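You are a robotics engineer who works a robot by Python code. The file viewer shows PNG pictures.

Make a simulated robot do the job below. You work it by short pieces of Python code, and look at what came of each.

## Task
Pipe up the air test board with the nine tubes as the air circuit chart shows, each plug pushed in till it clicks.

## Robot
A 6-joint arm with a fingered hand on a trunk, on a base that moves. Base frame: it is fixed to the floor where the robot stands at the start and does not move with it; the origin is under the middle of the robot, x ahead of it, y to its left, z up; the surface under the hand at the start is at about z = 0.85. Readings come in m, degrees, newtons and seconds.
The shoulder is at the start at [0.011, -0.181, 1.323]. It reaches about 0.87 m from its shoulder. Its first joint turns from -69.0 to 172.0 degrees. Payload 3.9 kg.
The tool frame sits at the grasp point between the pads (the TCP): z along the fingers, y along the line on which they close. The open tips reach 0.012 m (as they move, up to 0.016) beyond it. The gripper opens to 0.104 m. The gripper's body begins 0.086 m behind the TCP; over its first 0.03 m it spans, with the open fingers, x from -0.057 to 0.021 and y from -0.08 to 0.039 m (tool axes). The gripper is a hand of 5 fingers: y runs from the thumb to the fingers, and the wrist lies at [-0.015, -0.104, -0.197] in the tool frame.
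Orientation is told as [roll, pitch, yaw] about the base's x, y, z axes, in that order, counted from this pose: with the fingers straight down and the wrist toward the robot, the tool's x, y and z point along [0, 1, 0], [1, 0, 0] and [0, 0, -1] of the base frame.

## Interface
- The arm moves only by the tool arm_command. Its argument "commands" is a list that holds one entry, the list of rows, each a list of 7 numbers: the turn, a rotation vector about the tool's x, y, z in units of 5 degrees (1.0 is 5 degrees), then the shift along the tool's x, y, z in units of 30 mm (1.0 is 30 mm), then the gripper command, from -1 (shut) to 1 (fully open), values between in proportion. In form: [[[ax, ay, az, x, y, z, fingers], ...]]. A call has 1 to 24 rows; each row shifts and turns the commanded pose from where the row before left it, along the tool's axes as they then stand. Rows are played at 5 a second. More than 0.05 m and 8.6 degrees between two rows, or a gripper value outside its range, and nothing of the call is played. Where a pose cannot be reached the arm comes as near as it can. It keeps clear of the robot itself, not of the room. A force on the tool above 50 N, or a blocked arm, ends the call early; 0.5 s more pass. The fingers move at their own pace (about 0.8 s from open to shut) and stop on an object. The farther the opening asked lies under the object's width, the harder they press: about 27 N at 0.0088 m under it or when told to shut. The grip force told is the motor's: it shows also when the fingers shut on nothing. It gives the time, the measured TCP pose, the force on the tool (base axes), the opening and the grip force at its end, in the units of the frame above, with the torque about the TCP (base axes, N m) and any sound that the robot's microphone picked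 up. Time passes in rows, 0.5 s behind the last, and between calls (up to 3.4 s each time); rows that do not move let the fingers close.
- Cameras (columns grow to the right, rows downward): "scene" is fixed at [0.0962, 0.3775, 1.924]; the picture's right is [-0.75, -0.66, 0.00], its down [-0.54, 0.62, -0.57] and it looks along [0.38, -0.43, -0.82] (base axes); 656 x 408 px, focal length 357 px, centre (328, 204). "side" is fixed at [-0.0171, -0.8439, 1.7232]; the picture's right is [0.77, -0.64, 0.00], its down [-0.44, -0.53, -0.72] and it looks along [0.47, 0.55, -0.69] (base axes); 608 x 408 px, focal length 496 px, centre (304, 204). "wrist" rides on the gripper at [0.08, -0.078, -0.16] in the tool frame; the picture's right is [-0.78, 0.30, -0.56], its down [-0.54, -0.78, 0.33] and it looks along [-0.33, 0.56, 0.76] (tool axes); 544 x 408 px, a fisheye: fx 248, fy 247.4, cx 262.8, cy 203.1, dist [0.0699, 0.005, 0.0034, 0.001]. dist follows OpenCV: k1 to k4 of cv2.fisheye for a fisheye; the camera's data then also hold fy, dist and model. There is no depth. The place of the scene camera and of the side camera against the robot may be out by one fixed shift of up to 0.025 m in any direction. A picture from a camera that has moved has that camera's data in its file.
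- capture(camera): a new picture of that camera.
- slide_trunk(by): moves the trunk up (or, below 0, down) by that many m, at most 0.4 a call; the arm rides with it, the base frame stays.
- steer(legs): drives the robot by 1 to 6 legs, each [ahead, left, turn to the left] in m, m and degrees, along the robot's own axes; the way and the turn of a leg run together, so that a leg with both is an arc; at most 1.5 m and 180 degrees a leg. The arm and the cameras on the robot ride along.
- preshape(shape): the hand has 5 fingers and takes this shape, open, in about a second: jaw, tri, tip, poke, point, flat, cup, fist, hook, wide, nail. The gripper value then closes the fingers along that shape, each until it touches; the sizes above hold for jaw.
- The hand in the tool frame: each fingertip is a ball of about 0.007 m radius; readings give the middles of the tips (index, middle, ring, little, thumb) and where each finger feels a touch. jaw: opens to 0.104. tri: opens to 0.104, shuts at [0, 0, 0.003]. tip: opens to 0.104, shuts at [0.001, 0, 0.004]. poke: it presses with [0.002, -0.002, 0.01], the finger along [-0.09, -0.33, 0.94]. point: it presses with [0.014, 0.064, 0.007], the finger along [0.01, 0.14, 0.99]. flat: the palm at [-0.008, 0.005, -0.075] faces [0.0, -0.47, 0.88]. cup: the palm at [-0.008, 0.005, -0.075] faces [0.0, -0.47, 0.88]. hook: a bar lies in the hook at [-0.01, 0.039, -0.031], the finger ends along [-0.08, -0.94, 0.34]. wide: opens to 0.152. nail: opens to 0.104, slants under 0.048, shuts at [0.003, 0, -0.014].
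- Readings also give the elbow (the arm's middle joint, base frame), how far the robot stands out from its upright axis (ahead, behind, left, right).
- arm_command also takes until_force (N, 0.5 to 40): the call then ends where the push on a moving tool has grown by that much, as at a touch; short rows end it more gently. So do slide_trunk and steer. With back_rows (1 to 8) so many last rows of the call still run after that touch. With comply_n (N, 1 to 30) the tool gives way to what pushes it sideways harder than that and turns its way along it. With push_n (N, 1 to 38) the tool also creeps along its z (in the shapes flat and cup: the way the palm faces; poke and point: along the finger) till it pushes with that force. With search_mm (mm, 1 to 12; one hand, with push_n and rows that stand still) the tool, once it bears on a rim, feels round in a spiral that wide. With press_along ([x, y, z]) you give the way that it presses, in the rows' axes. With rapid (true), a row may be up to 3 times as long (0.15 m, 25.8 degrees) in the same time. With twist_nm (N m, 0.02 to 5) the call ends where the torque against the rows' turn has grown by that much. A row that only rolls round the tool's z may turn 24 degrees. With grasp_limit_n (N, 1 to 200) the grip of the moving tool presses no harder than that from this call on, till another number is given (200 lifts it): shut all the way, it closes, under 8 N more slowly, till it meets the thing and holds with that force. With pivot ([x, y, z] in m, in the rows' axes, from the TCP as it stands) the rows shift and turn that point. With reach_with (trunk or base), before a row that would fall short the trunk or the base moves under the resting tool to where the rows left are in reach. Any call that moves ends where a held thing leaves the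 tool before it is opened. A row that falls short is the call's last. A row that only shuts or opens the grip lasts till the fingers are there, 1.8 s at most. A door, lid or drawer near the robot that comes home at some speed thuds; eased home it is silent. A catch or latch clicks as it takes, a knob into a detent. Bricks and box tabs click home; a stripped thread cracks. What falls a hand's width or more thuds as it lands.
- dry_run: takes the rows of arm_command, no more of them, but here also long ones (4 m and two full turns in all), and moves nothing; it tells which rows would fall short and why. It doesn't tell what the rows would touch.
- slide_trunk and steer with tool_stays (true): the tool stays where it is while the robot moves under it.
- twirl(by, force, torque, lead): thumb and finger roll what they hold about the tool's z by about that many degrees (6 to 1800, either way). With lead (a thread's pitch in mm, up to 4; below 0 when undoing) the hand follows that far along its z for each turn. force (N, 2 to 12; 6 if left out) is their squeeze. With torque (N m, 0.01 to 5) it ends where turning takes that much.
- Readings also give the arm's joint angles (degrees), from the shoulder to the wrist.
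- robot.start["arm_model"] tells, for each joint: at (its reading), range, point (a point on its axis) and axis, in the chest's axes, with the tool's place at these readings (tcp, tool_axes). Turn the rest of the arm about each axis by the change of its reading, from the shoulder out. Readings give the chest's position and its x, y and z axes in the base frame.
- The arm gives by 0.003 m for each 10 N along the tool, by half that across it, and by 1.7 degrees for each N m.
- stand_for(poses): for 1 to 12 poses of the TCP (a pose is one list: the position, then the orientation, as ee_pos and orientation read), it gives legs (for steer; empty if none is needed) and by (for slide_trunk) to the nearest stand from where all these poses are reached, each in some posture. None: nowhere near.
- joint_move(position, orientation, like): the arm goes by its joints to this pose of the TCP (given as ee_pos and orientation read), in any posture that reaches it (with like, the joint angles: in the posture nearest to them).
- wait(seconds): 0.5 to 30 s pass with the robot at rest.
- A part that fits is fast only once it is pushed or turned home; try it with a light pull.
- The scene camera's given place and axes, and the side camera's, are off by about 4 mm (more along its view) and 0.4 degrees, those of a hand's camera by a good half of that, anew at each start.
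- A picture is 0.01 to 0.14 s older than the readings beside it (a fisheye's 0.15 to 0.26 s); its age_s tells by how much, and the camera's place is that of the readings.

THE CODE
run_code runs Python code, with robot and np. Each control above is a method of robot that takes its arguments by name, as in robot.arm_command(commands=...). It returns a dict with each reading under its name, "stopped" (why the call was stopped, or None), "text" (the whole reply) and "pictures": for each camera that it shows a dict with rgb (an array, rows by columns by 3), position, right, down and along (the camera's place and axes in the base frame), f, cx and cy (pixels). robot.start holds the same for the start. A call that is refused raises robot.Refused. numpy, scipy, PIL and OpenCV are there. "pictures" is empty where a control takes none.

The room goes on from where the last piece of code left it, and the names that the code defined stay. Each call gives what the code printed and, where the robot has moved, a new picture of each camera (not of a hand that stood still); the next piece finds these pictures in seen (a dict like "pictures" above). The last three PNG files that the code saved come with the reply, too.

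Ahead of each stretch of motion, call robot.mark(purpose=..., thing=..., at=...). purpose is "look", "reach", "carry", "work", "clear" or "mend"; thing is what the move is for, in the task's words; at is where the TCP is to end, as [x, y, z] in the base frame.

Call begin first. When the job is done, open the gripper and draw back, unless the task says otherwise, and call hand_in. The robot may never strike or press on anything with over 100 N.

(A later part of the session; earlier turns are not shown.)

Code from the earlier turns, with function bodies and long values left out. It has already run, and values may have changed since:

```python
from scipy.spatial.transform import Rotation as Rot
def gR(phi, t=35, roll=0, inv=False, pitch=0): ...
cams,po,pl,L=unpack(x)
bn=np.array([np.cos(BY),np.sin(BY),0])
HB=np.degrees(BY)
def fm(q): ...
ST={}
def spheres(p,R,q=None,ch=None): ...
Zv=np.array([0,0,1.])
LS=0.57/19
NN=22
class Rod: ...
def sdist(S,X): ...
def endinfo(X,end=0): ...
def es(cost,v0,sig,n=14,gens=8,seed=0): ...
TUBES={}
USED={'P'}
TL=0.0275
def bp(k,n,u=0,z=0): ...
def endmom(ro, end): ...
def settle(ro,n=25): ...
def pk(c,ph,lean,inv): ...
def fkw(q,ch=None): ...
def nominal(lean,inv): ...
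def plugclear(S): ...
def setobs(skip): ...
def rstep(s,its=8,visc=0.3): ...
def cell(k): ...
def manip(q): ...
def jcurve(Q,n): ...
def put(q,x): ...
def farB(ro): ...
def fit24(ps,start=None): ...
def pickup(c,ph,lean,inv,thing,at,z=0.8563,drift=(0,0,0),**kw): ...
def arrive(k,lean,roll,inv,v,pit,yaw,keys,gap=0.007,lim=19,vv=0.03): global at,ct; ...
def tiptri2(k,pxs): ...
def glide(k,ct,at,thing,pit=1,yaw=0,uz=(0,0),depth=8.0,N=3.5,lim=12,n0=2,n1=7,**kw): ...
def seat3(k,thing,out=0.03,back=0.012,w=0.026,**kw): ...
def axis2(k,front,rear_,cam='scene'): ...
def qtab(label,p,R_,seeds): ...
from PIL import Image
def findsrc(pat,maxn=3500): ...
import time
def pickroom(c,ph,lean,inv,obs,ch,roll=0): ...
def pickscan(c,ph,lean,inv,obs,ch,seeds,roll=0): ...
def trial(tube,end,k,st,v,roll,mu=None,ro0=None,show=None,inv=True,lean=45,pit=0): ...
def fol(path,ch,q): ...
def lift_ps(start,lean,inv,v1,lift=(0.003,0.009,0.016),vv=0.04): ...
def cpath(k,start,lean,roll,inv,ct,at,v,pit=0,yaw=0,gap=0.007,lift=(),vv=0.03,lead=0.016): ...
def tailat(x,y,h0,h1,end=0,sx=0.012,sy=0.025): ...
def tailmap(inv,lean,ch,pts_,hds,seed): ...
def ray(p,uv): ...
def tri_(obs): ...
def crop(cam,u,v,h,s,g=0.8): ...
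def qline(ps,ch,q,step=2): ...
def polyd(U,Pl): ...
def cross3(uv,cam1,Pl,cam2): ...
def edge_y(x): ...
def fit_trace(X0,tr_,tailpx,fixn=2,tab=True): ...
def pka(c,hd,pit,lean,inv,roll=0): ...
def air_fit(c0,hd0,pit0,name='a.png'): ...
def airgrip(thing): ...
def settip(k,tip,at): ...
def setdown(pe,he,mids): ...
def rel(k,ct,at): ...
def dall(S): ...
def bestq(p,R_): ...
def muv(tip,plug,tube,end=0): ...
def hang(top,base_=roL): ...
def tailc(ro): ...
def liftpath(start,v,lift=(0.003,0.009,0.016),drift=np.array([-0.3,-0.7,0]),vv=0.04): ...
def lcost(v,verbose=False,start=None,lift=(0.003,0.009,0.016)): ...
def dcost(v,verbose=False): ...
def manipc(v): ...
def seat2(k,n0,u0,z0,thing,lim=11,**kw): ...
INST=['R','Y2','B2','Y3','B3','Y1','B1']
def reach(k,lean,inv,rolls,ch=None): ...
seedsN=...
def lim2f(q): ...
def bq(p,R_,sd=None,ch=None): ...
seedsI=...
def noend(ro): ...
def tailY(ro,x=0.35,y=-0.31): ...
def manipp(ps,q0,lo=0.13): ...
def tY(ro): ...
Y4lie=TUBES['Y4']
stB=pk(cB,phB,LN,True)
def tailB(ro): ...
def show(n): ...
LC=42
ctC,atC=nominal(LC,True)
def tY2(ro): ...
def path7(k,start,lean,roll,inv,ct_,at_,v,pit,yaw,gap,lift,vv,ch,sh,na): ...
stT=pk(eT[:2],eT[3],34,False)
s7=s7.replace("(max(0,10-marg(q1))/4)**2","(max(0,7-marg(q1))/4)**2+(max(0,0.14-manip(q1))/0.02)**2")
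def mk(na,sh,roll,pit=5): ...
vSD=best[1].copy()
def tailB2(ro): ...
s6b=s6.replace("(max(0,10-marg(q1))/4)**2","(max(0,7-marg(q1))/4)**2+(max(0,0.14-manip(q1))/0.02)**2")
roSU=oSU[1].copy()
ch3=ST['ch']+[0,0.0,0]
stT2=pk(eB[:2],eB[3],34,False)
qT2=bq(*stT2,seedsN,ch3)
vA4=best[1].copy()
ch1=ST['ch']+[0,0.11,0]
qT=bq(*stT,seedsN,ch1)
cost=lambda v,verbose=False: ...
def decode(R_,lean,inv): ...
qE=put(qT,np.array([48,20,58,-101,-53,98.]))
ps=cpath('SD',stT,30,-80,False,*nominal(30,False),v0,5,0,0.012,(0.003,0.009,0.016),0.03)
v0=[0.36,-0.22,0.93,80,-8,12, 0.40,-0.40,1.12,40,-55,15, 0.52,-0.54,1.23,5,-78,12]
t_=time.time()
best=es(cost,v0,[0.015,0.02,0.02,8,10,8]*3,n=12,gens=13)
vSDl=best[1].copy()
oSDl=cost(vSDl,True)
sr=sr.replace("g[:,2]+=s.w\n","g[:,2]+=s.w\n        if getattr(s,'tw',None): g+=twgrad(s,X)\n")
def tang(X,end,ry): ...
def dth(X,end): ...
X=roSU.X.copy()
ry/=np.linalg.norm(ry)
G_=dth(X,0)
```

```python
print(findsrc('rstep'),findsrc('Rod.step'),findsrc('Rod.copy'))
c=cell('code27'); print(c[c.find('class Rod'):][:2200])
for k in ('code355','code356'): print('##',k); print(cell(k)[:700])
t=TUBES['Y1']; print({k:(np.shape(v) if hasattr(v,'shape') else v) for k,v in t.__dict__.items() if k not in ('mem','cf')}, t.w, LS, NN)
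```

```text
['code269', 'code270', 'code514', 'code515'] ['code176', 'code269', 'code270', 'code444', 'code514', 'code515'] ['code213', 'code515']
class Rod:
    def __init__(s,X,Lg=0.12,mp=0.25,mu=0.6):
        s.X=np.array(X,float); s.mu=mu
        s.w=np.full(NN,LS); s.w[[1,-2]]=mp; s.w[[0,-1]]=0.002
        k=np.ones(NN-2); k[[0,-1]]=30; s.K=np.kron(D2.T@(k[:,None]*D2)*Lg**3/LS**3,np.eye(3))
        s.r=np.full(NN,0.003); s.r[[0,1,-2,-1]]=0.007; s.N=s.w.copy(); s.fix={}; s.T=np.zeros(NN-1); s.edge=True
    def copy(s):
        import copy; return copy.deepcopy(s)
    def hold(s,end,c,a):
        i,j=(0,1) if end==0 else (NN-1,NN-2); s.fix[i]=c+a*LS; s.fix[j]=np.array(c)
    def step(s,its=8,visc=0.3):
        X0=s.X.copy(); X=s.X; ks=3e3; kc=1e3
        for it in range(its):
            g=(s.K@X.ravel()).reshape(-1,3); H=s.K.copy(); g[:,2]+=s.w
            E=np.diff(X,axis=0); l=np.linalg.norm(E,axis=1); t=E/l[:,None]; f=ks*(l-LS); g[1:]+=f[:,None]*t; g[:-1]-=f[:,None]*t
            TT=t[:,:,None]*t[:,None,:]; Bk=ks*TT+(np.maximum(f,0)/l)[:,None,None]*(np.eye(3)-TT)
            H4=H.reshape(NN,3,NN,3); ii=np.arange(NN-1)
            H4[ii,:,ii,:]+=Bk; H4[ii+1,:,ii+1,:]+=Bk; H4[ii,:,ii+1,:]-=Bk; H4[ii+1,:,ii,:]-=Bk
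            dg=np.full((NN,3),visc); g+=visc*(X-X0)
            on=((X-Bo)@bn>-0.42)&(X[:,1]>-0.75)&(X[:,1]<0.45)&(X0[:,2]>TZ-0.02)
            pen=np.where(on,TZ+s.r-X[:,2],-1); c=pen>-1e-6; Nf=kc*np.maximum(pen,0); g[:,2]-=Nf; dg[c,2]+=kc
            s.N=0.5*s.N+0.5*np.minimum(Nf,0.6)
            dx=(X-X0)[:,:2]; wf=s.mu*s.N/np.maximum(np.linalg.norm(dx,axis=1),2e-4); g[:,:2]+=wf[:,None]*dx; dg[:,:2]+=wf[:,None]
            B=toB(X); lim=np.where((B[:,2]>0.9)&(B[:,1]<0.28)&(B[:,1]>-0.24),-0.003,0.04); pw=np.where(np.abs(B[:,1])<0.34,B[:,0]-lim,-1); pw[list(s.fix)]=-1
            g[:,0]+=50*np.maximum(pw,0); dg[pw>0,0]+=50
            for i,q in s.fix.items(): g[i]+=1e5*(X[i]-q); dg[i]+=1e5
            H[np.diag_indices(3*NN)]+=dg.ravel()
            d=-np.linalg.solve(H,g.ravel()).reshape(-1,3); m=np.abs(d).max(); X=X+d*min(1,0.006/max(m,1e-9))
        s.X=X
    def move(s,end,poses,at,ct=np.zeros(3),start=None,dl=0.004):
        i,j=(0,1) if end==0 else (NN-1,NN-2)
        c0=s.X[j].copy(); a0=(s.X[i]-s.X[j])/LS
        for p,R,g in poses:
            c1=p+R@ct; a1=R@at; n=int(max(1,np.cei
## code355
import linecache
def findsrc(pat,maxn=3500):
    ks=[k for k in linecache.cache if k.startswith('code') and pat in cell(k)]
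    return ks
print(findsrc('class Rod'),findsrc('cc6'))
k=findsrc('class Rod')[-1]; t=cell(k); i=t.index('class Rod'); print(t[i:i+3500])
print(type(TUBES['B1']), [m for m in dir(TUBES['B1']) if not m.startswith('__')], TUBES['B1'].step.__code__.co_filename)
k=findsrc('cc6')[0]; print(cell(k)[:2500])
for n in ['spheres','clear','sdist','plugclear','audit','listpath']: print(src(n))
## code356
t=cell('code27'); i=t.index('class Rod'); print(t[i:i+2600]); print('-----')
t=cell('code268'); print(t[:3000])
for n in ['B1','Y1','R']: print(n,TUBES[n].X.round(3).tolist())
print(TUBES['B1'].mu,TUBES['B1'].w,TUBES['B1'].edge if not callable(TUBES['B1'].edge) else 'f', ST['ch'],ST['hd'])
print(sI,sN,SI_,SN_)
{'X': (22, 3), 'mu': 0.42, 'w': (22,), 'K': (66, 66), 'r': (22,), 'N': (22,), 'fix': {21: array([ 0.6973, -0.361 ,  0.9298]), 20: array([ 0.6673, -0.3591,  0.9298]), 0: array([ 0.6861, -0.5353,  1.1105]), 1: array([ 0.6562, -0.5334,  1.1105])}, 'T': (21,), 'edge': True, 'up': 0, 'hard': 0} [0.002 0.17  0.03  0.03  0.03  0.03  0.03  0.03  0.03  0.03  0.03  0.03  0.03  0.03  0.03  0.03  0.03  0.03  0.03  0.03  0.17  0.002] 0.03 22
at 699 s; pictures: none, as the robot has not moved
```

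```python
sr=sr.replace('kt=20.','kt=4.5'); exec(sr); Rod.step=rstep
EI=Y4lie.K[3*10,3*10]/6*LS**3; print('EI',EI,EI**(1/3))
def twgrad(s,X):
    t=s.tw; a=tang(X,t['end'],t['ry']); d=(a-t['last']+np.pi)%(2*np.pi)-np.pi; t['last']=a; t['th']+=d
    return t['GJ']/((NN-3)*LS)*t['th']*dth(X,t['end'])
GJR=[0.0]
def simq(ro,end,ps,at,ct,dl=0.008,R0_=None):
    ro=ro.copy(); i,j=(0,1) if end==0 else (NN-1,NN-2); c0=ro.X[j].copy(); aa=(ro.X[i]-ro.X[j])/LS; Ms=[]; tr=[]; sg=1 if at[0]>0 else -1
    second=len(ro.fix)>=2 and ((NN-1 if end==0 else 0) in ro.fix); y0=ps[0][1][:,1]
    if second and GJR[0]>0 and not getattr(ro,'tw',None): ro.tw=dict(end=end,ry=y0,last=tang(ro.X,end,y0),th=0.0,GJ=GJR[0]*EI)
    for p,R,g in ps:
        c1=p+R@ct; a1=R@at; n=int(max(1,np.ceil(max(np.linalg.norm(c1-c0),np.linalg.norm(a1-aa)*0.08)/dl)))
        if getattr(ro,'tw',None): ro.tw['ry']=R[:,1]
        for k in range(1,n+1):
            a=aa+(a1-aa)*k/n; ro.hold(end,c0+(c1-c0)*k/n,a/np.linalg.norm(a)); ro.step(its=6)
        ro.step(its=6); c0,aa=c1,a1; M=endmom(ro,end)*1000; Ms.append((sg*M@R[:,1],M@np.cross(a1,R[:,1]))); tr.append(ro.X.copy())
    settle(ro,4); return ro,np.array(tr),np.array(Ms)
ch1=ST['ch']+[0,0.10,0]; qT=bq(*stT,seedsN,ch1)
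for gj in (0.8,):
    GJR[0]=gj; o_=mk(2,-0.15,95)(vSD,True); roSDt=o_[1].copy(); print(np.degrees(roSDt.tw['th']))
    Image.open('a.png').save('b.png')
    roSDt.hold(0,bp('SD',-13.9),bn); settle(roSDt,15)
    TUBES['Y4']=roSDt; U0=set(USED); USED.update(['B4','SD','SU'])
    o2_=cc6('B4',0,'A4',stT2,30,False,ch3,vA4,75,pit=0,q0=qT2,gap=0.012,cap=(16,40),ro0=roSU,tw=0.05,verbose=True); print(np.degrees(o2_[1].tw['th']))
    TUBES['Y4']=Y4lie; USED.clear(); USED.update(U0)
```

```text
EI 0.0028632879999999994 0.14200000000000002
 keepoff [162, 162, 162, 159, 154, 149, 145, 142, 140, 140, 141, 142, 147, 145, 143, 142, 126, 110, 94, 77, 63, 59, 59, 64, 71, 80, 91, 105, 118, 135, 150, 160, 165]
cost 5.84 len 0.72 pen 0.28 hook 0.00 (up 0.000 hard 0.00) hand 0.00
 pivot [1, 6, 9, 7, 5, 5, 6, 8, 9, 10, 9, 5, 1, -2, -4, -5, -2, 1, 2, 4, 6, 5, 4, 4, 4, 4, 3, 2, 1, 1, 0, 0, 0] 
 other [0, -1, -2, -1, 0, 0, -1, -1, -3, -6, -9, -15, -21, -23, -25, -25, -25, -25, -25, -25, -23, -24, -24, -24, -23, -22, -22, -22, -22, -23, -24, -25, -24] far end [ 0.657 -0.524  0.93  -3.666]
 twist [0, -1, -2, 2, 7, 12, 16, 19, 21, 22, 21, 18, 14, 11, 9, 8, 0, -8, -18, -28, -41, -45, -54, -64, -73, -81, -88, -93, -97, -99, -99, -100, -100]
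 hand-tube [89, 87, 87, 87, 77, 67, 60, 56, 49, 47, 47, 49, 50, 50, 45, 39, 32, 31, 28, 25, 26, 30, 30, 32, 36, 41, 47, 53, 57, 57] 
 plug-tube [119, 120, 121, 123, 127, 134, 132, 124, 119, 120, 127, 134, 139, 148, 135, 119, 107, 99, 92, 83, 76, 70, 69, 71, 71, 73, 77, 81, 86, 86] 
 tip [264, 267, 270, 271, 275, 279, 284, 289, 296, 301, 297, 294, 289, 283, 279, 278, 286, 286, 281, 270, 262, 245, 219, 192, 166, 143, 122, 102, 88, 67, 40, 21, 9] 
 own tube [24, 23, 23, 23, 23, 23, 24, 23, 20, 17, 16, 14, 14, 15, 16, 17, 17, 19, 18, 18, 19, 19, 19, 19, 19, 19, 18, 18, 18, 18] []
rows 16 err 0.0000 margin 3 maxdq 13 board 0.185 table 0.013 plugs 0.153 j2 12 j4 96 end [15, 65, 96, 139, -95, 72] {}
rows 12 err 0.0000 margin 15 maxdq 10 board 0.037 table 0.163 plugs 0.056 j2 41 j4 69 end [63, 41, 69, 83, -100, 132] {}
0 [ 0.38 -0.45  1.09] [15, 66, 95, 140, -93, 74] e0.000 m0.23
3 [ 0.45 -0.49  1.12] [20, 69, 91, 137, -82, 88] e0.000 m0.20
6 [ 0.52 -0.52  1.16] [31, 64, 90, 121, -79, 113] e0.000 m0.21
9 [ 0.6  -0.53  1.2 ] [55, 47, 78, 93, -95, 132] e0.000 m0.25
(16, 21)
-99.61558763328424
cost 21.35 len 0.56 pen 0.90 hook 0.37 (up 0.030 hard 0.24) hand 2.06
 pivot [-18, -15, -12, -9, -5, -1, 1, 5, 7, 5, -3, -5, -8, -11, -13, -14, -14, -13, -10, -6, 0, 4, 8, 10, 12, 14, 14, 14] 
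 other [-3, -2, 0, -1, -3, -6, -10, -12, -13, -10, -12, -13, -13, -12, -11, -9, -7, -5, -3, -3, -3, -5, -7, -10, -14, -18, -21, -22] far end [ 0.659 -0.484  1.21  -3.656]
 twist [-2, -1, 0, 5, 11, 16, 20, 23, 28, 45, 54, 61, 69, 77, 87, 98, 112, 128, 148, 171, 196, 215, 225, 228, 223, 213, 206, 204]
 hand-tube [45, 45, 40, 35, 28, 16, 11, 7, 12, 22, 0, -4, 15, 39, 41, 44, 50, 55, 58, 57, 47, 36, 27, 21, 14] 
 plug-tube [73, 80, 87, 94, 103, 93, 85, 78, 72, 68, 67, 68, 73, 60, 46, 37, 35, 36, 37, 35, 31, 26, 32, 41, 44] 
 tip [220, 222, 225, 228, 238, 241, 260, 261, 258, 255, 251, 244, 238, 232, 224, 215, 203, 189, 172, 152, 127, 100, 73, 49, 31, 31, 20, 10] 
 own tube [17, 18, 19, 18, 18, 17, 18, 15, 14, 13, 13, 7, -13, -35, -30, -16, -14, -5, 15, 25, 25, 25, 23, 8, 3] [('Y4', 6, [0.0, -0.02, 0.0])]
rows 28 err 0.0000 margin 4 maxdq 8 board 0.035 table 0.013 plugs 0.029 j2 16 j4 60 end [51, 36, 60, 62, -93, 109] {'B1': (7, 10), 'Y4': (-4, 14), 'Y1': (4, 14)}
203.9735953997499
at 699 s; pictures: b.png, a.png
```

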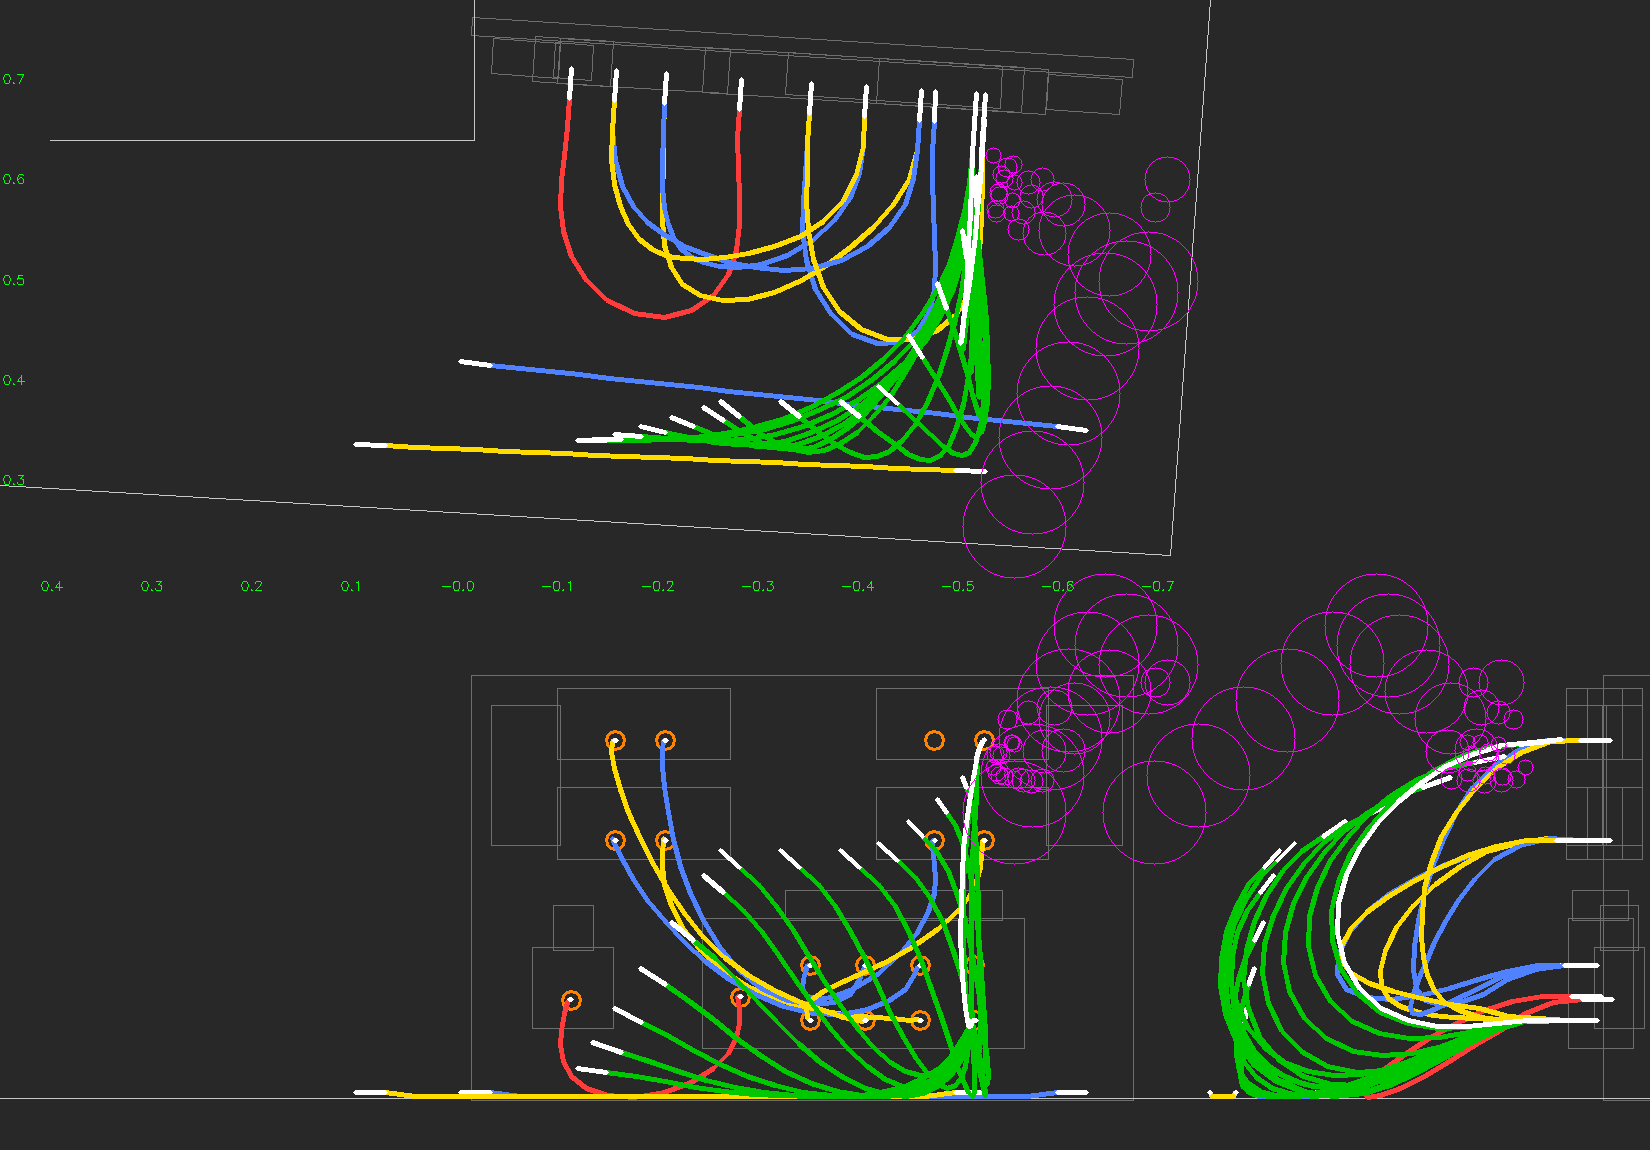

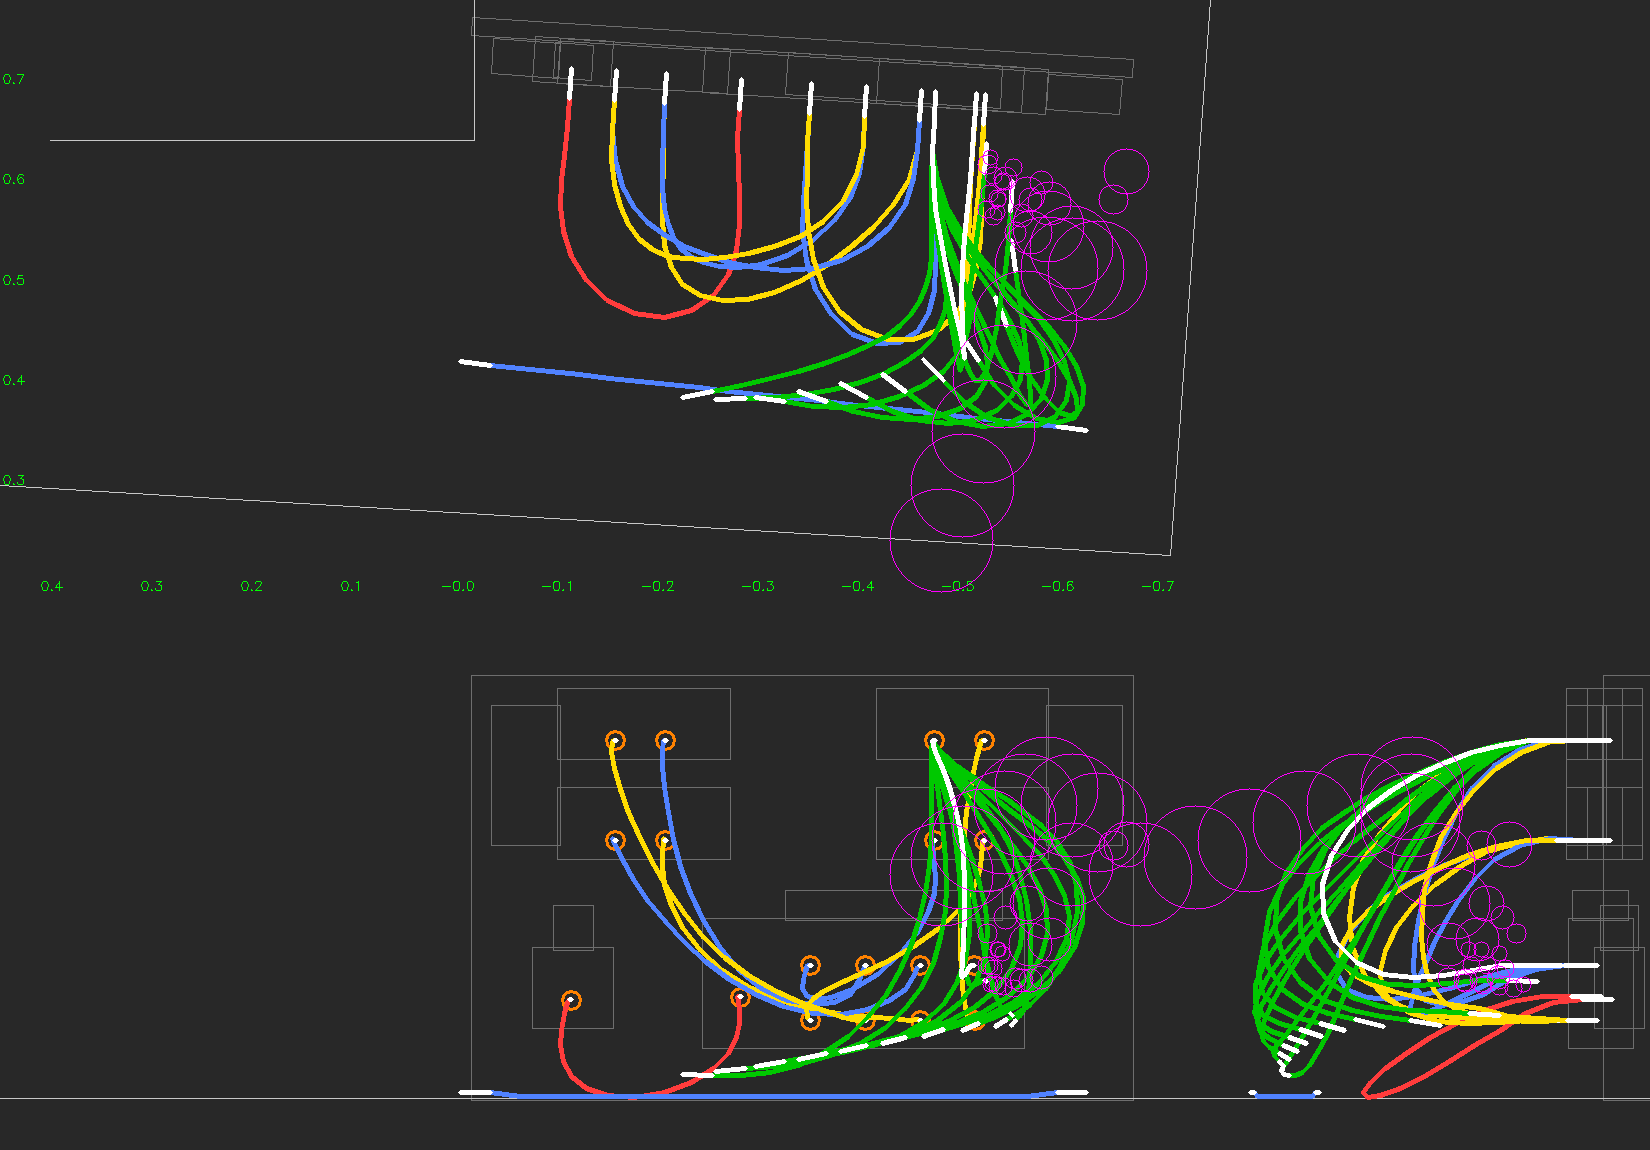

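```python
own="    cst+=0.5*sum((max(0,0.010-sdist(S,X[4:] if end==0 else X[:-4]))/0.01)**2 for S,X in zip(SS,tr[nl:]))\n    if extra:"
s6c=s6b.replace("    if extra:",own); exec(s6c); s7c=s7.replace("    if extra:",own); exec(s7c)
GJR[0]=0.6; roSDt.tw=None; TUBES['Y4']=roSDt; U0=set(USED); USED.update(['B4','SD'])
ch2=ST['ch']+[0,-0.05,0]; qB2=bq(*stB,seedsI,ch2)
cost=lambda v,verbose=False: cc6('B4',1,'SU',stB,LC,True,ch2,v,-85,pit=14,q0=qB2,gap=0.012,cap=(16,42),far=tailB2,verbose=verbose)
v0=[0.375,-0.70,0.954,-80,-26,22, 0.42,-0.79,1.21,-50,-56,52, 0.53,-0.54,1.28,-5,-84,42]
t_=time.time(); print(cost(v0)); best=es(cost,v0,[0.02,0.025,0.02,8,8,6]*3,n=12,gens=12); print(best[0],best[1].round(3).tolist(),time.time()-t_)
vSU=best[1].copy(); oSU=cost(vSU,True)
if not np.isscalar(oSU): qline(oSU[0],ch2,qB2,3); print(oSU[1].X[:10].round(3).tolist())
TUBES['Y4']=Y4lie; USED.clear(); USED.update(U0)
```

```text
53.88193316453865
14.974800194915947 [0.374, -0.673, 0.952, -71.109, -23.368, 16.925, 0.387, -0.694, 1.153, -57.212, -54.785, 55.77, 0.53, -0.552, 1.258, -11.175, -85.992, 45.381] 65.02325820922852
cost 14.97 len 0.65 pen 2.19 hook 0.00 (up 0.003 hard 0.14) hand 0.13
 pivot [0, 5, 8, 9, 10, 9, 9, 8, 6, 5, 2, -2, -2, -4, -5, -5, -5, -4, -4, -3, -2, 1, 4, 7, 9, 8] 
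 other [-2, -1, -1, -3, -7, -10, -13, -15, -16, -16, -16, -16, -16, -17, -18, -19, -21, -23, -25, -28, -29, -32, -33, -34, -34, -34] far end [ 0.391 -0.245  0.858 98.011]
 hand-tube [86, 81, 78, 78, 78, 77, 76, 75, 71, 68, 60, 51, 43, 31, 22, 14, 11, 8, 12, 20, 40, 53, 54] 
 plug-tube [159, 157, 158, 161, 164, 169, 173, 175, 175, 170, 161, 148, 132, 115, 97, 80, 63, 47, 31, 20, 26, 36, 39] 
 tip [288, 287, 286, 284, 283, 284, 287, 293, 292, 283, 277, 270, 259, 244, 227, 208, 182, 157, 131, 106, 81, 56, 34, 29, 21, 9] 
 own tube [53, 53, 52, 51, 50, 49, 48, 48, 46, 46, 45, 44, 44, 44, 43, 43, 43, 43, 44, 45, 46, 47, 47] [('B1', 12, [-0.01, -0.05, -0.0]), ('Y1', 10, [-0.08, 0.03, 0.04])]
rows 26 err 0.0000 margin 11 maxdq 8 board 0.026 table 0.011 plugs 0.049 j2 -12 j4 85 end [55, -11, 85, -47, -87, -136] {'Y4': (8, 20)}
0 [ 0.35 -0.6   0.86] [-13, 20, 120, -29, -72, 1] e0.000 m0.32
3 [ 0.36 -0.62  0.89] [-12, 25, 122, -24, -77, -5] e0.000 m0.28
6 [ 0.37 -0.66  0.96] [-6, 36, 124, -16, -86, -24] e0.000 m0.20
9 [ 0.38 -0.68  1.04] [3, 34, 123, -26, -90, -48] e0.000 m0.23
12 [ 0.4  -0.68  1.13] [13, 27, 119, -43, -84, -68] e0.000 m0.32
15 [ 0.44 -0.64  1.19] [24, 15, 117, -50, -76, -91] e0.000 m0.40
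18 [ 0.5  -0.58  1.23] [34, 2, 113, -51, -72, -114] e0.000 m0.39
21 [ 0.56 -0.52  1.24] [45, -8, 104, -50, -77, -132] e0.000 m0.42
24 [ 0.62 -0.48  1.2 ] [53, -12, 88, -47, -87, -137] e0.000 m0.45
[[0.387, -0.215, 0.855], [0.391, -0.245, 0.858], [0.395, -0.274, 0.861], [0.4, -0.304, 0.865], [0.404, -0.332, 0.872], [0.41, -0.36, 0.883], [0.416, -0.385, 0.897], [0.423, -0.408, 0.915], [0.431, -0.428, 0.936], [0.44, -0.444, 0.96]]
at 699 s; pictures: a.png
```

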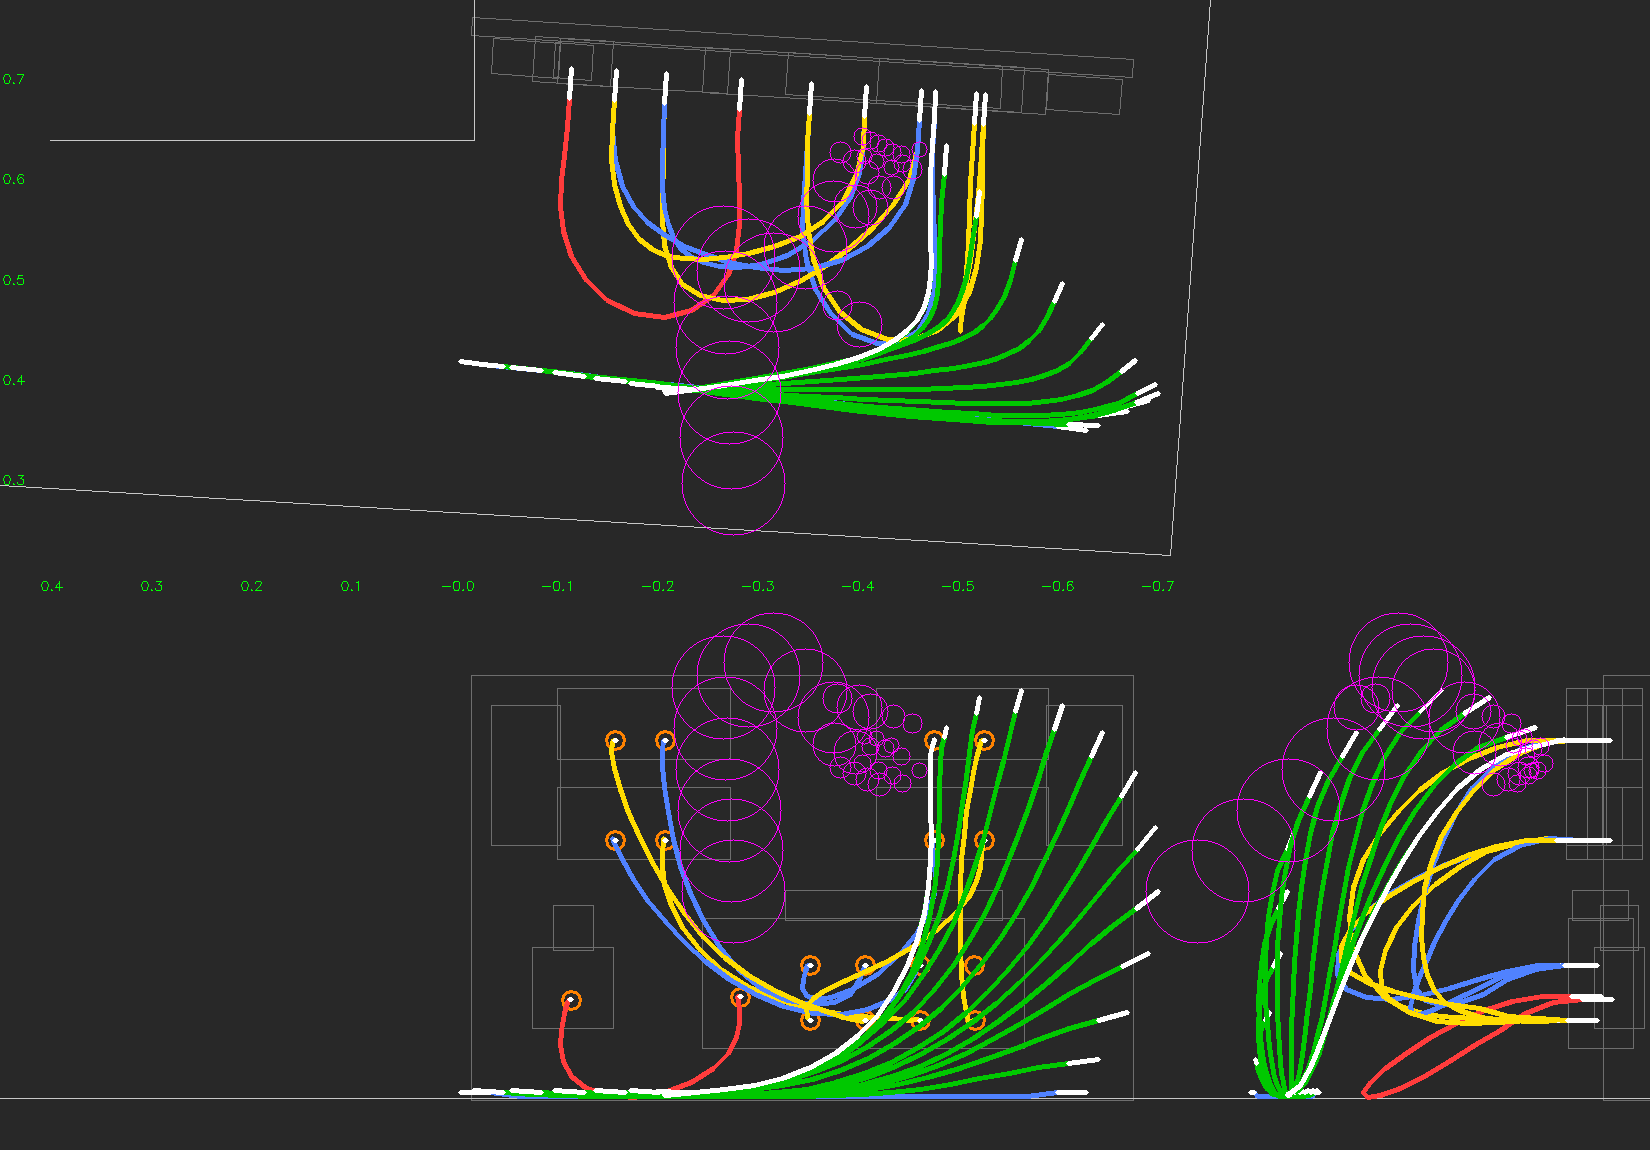

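```python
TUBES['Y4']=Y4lie; U0=set(USED); USED.update(['B4'])
obs={n:TUBES[n].X for n in INST}
for dy in (0,-0.04):
 for rl in (10,15,20,25,30):
  o=[]
  for le,pit in ((42,24),(42,12),(42,0)):
    R_=gR(HB,le,rl,True,pitch=pit); p=po['A4']+bn*0.003-R_@(ctC+nominal(le,True)[1]*TL); c_=ST['ch']+[0,dy,0]; q=bq(p,R_,[put(ST['q'],np.array([42,38,61,91,-74,-115.]))],c_)
    if q is None: o.append('--'); continue
    S=spheres(p,R_,q,c_); d={n:int(sdist(S,X)*1000) for n,X in obs.items()}; m=min(d,key=d.get); o.append('j4 %d m%.2f plug %d %s %d'%(q[3],manip(q),plugclear(S)*1000,m,d[m]))
  print(dy,rl,' | '.join(o))
def tB3(ro):
    e=endinfo(ro.X,0); return (max(0,0.375-e[0],e[0]-0.41)/0.012)**2+(max(0,e[3]-105)/10)**2+(max(0,e[1]+0.25)/0.03)**2
ch2=ST['ch']+[0,-0.03,0]; qB2=bq(*stB,seedsI,ch2)
cost=lambda v,verbose=False: cc6('B4',1,'A4',stB,LC,True,ch2,v,22,pit=22,q0=qB2,gap=0.012,cap=(16,40),far=tB3,verbose=verbose)
v0=[0.47,-0.68,0.89,-75,0,12, 0.59,-0.70,0.95,-20,-10,24]
t_=time.time(); print(cost(v0)); best=es(cost,v0,[0.02,0.02,0.012,8,6,5]*2,n=12,gens=12); print(best[0],best[1].round(3).tolist(),time.time()-t_)
vA4=best[1].copy(); oA4=cost(vA4,True)
if not np.isscalar(oA4): qline(oA4[0],ch2,qB2,3); print(oA4[1].X[:4].round(3).tolist())
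USED.clear(); USED.update(U0)
```

```text
0 10 j4 68 m0.24 plug 19 B2 18 | j4 66 m0.24 plug 20 Y1 11 | j4 59 m0.21 plug 17 Y1 2
0 15 j4 61 m0.21 plug 21 B2 21 | j4 61 m0.21 plug 22 Y1 16 | j4 54 m0.18 plug 18 Y1 7
0 20 j4 53 m0.18 plug 23 B2 25 | j4 54 m0.18 plug 23 Y1 22 | j4 49 m0.15 plug 16 Y1 14
0 25 j4 42 m0.12 plug 24 B2 27 | j4 46 m0.14 plug 25 Y1 26 | j4 42 m0.11 plug 18 Y1 19
0 30 j4 20 m0.00 plug 26 B2 29 | j4 34 m0.07 plug 28 Y1 29 | j4 30 m0.05 plug 21 Y1 22
-0.04 10 j4 77 m0.27 plug 19 B2 18 | j4 75 m0.28 plug 20 Y1 11 | j4 69 m0.26 plug 17 Y1 2
-0.04 15 j4 71 m0.26 plug 21 B2 21 | j4 71 m0.26 plug 22 Y1 16 | j4 66 m0.24 plug 18 Y1 7
-0.04 20 j4 65 m0.23 plug 23 B2 25 | j4 66 m0.24 plug 23 Y1 22 | j4 62 m0.22 plug 16 Y1 14
-0.04 25 j4 58 m0.20 plug 24 B2 27 | j4 61 m0.21 plug 25 Y1 26 | j4 58 m0.20 plug 18 Y1 19
-0.04 30 j4 49 m0.16 plug 26 B2 29 | j4 54 m0.18 plug 28 Y1 29 | j4 53 m0.18 plug 21 Y1 22
17.789548361695086
7.075349381043621 [0.466, -0.783, 0.869, -64.609, -8.963, 1.95, 0.595, -0.738, 0.933, -0.991, -24.42, 29.399] 50.92863726615906
cost 7.08 len 0.55 pen 0.31 hook 0.00 (up 0.000 hard 0.00) hand 0.00
 pivot [0, 5, 8, 7, 7, 7, 6, 6, 5, 3, 2, 0, -1, -3, -3, -2, 3, 9, 11, 12, 11, 11, 9, 9, 9] 
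 other [-2, -1, -1, -1, -2, -4, -6, -9, -12, -15, -18, -21, -23, -25, -27, -27, -19, -5, 5, 12, 17, 21, 24, 24, 23] far end [ 0.395 -0.225  0.858 69.31 ]
 hand-tube [105, 109, 114, 123, 127, 128, 128, 129, 129, 132, 135, 141, 147, 140, 120, 99, 79, 60, 43, 31, 27, 28] 
 plug-tube [202, 213, 225, 239, 252, 265, 274, 280, 281, 278, 272, 263, 250, 231, 209, 184, 157, 128, 98, 71, 52, 44] 
 tip [288, 287, 286, 281, 275, 271, 270, 261, 244, 227, 212, 196, 179, 162, 142, 120, 96, 80, 73, 68, 44, 27, 22, 17, 9] 
 own tube [53, 53, 52, 51, 50, 49, 47, 46, 44, 43, 41, 40, 40, 44, 49, 54, 57, 57, 57, 57, 56, 56] []
rows 25 err 0.0000 margin 23 maxdq 17 board 0.046 table 0.011 plugs 0.030 j2 26 j4 66 end [35, 42, 66, 113, -67, -132] {}
0 [ 0.35 -0.6   0.86] [-15, 26, 119, -25, -72, 5] e0.000 m0.30
3 [ 0.37 -0.62  0.88] [-15, 34, 119, -18, -72, 6] e0.000 m0.25
6 [ 0.42 -0.69  0.88] [-16, 54, 108, 1, -53, 4] e0.000 m0.18
9 [ 0.48 -0.75  0.88] [-6, 57, 93, 26, -35, -32] e0.000 m0.21
12 [ 0.53 -0.76  0.9 ] [5, 57, 84, 59, -31, -83] e0.000 m0.20
15 [ 0.57 -0.73  0.92] [16, 56, 75, 90, -40, -129] e0.000 m0.21
18 [ 0.6  -0.66  0.95] [27, 52, 69, 103, -57, -143] e0.000 m0.23
21 [ 0.61 -0.57  0.97] [29, 48, 70, 111, -62, -135] e0.000 m0.24
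24 [ 0.63 -0.52  0.98] [35, 42, 66, 113, -67, -132] e0.000 m0.23
[[0.406, -0.197, 0.86], [0.395, -0.225, 0.858], [0.385, -0.253, 0.856], [0.375, -0.281, 0.855]]
at 699 s; pictures: a.png
```

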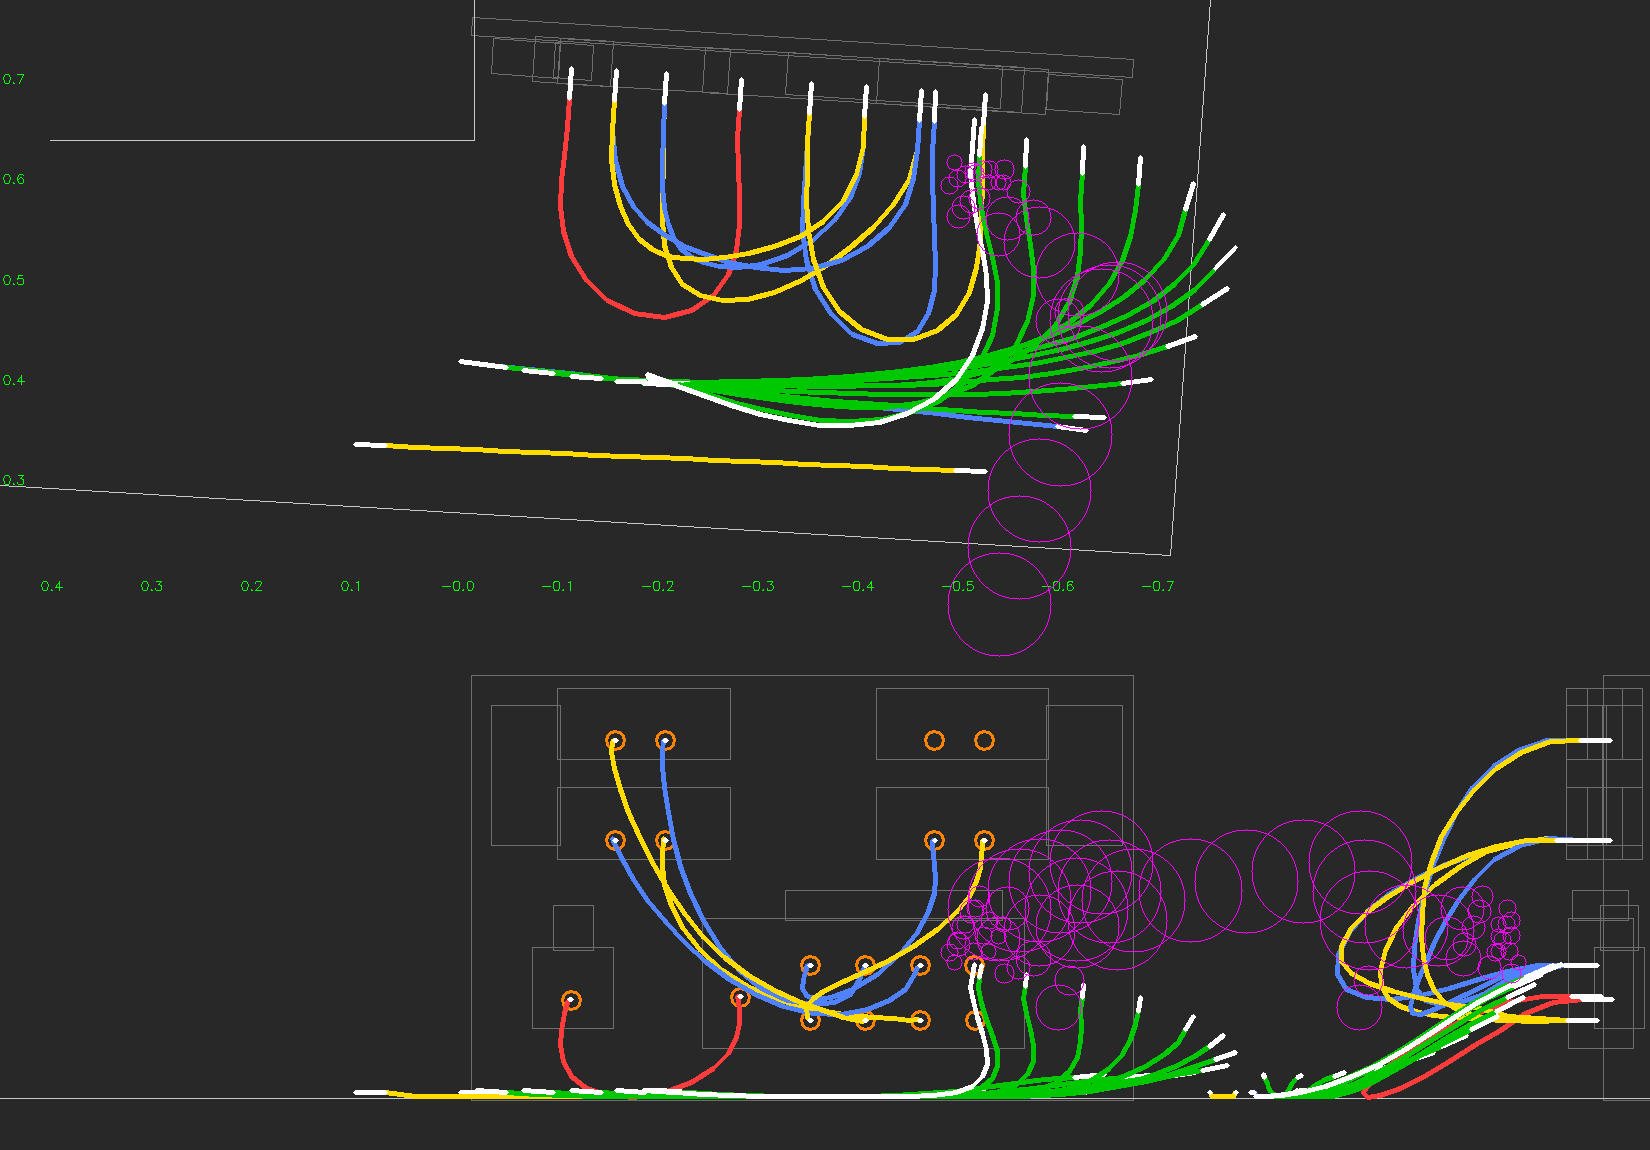

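```python
U0=set(USED); USED.update(['B4','SD','A4']); TUBES['Y4']=Y4lie
roA4=oA4[1].copy(); roA4.hold(1,bp('A4',-13.9),bn); setobs('B4'); settle(roA4,15); eB=endinfo(roA4.X,0); print(eB.round(3))
TUBES['Y4']=roSDt
ch3=ST['ch']+[0,0.05,0]; stT2=pk(eB[:2],eB[3],34,False); qT2=bq(*stT2,seedsN,ch3); print(fm(qT2)); GJR[0]=0.6
cost=lambda v,verbose=False: cc6('B4',0,'SU',stT2,30,False,ch3,v,-70,pit=6,q0=qT2,gap=0.012,cap=(16,42),ro0=roA4,tw=0.0,verbose=verbose)
v0=[0.39,-0.27,0.91,55,-8,20, 0.41,-0.39,1.06,30,-60,20, 0.53,-0.48,1.20,10,-72,8]
t_=time.time(); print(cost(v0)); best=es(cost,v0,[0.015,0.02,0.02,8,10,8]*3,n=12,gens=10); print(best[0],best[1].round(3).tolist(),time.time()-t_)
vSUl=best[1].copy(); oSUl=cost(vSUl,True)
if not np.isscalar(oSUl): qline(oSUl[0],ch3,qT2,3)
TUBES['Y4']=Y4lie; USED.clear(); USED.update(U0)
```

```text
[ 0.389 -0.222  0.858 70.778]
[-13, -1, 134, 13, -73, 32]
60.299492702538934
4.7275575439778885 [0.416, -0.282, 0.887, 67.207, 3.415, 26.867, 0.448, -0.405, 1.026, 20.572, -41.029, 40.82, 0.559, -0.499, 1.184, 13.435, -78.996, 2.886] 81.50307416915894
cost 4.73 len 0.55 pen 0.02 hook 0.21 (up 0.023 hard 0.05) hand 0.01
 pivot [1, 7, 10, 6, 3, 3, 6, 7, 7, 9, 10, 9, 10, 11, 10, 8, 5, 1, -1, -3, -4, -4, -3, -2, 0, 0] 
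 other [0, 0, 0, 3, 6, 8, 9, 10, 10, 11, 12, 12, 13, 15, 18, 22, 25, 26, 27, 27, 27, 27, 27, 26, 26, 26] far end [ 0.657 -0.524  0.985 -3.65 ]
 twist [0, -1, -4, -2, -3, -7, -14, -23, -35, -46, -58, -72, -88, -102, -121, -143, -163, -183, -202, -221, -239, -252, -257, -249, -241, -238]
 hand-tube [51, 54, 53, 43, 35, 29, 26, 24, 25, 26, 30, 32, 33, 37, 42, 38, 32, 29, 29, 34, 25, 16, 11] 
 plug-tube [57, 54, 55, 61, 44, 33, 31, 34, 27, 24, 22, 31, 44, 40, 34, 34, 40, 31, 23, 22, 31, 37, 39] 
 tip [218, 221, 224, 220, 216, 227, 215, 206, 201, 196, 189, 183, 177, 173, 166, 162, 144, 122, 104, 88, 77, 70, 46, 37, 21, 9] 
 own tube [24, 22, 22, 23, 24, 25, 26, 27, 28, 28, 29, 30, 30, 30, 29, 28, 28, 28, 28, 28, 28, 28, 28] [('Y4', 13, [-0.03, -0.04, -0.02])]
rows 26 err 0.0000 margin 7 maxdq 14 board 0.029 table 0.013 plugs 0.047 j2 -1 j4 69 end [46, 6, 69, -99, -63, 92] {'B3': (11, 25)}
0 [ 0.39 -0.22  0.86] [-12, -1, 135, 13, -73, 32] e0.000 m0.26
3 [ 0.39 -0.24  0.88] [-14, 10, 136, 21, -69, 42] e0.000 m0.25
6 [ 0.42 -0.3   0.91] [-23, 27, 132, 15, -38, 73] e0.000 m0.24
9 [ 0.43 -0.34  0.95] [-23, 17, 128, -22, -31, 97] e0.000 m0.16
12 [ 0.44 -0.37  0.99] [-18, 10, 122, -60, -35, 123] e0.000 m0.17
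15 [ 0.47 -0.41  1.05] [-6, 9, 115, -78, -47, 126] e0.000 m0.27
18 [ 0.51 -0.46  1.11] [8, 14, 107, -83, -52, 110] e0.000 m0.31
21 [ 0.56 -0.49  1.17] [22, 16, 96, -86, -50, 92] e0.000 m0.31
24 [ 0.62 -0.48  1.21] [43, 7, 73, -98, -61, 90] e0.000 m0.35
at 699 s; pictures: a.png
```

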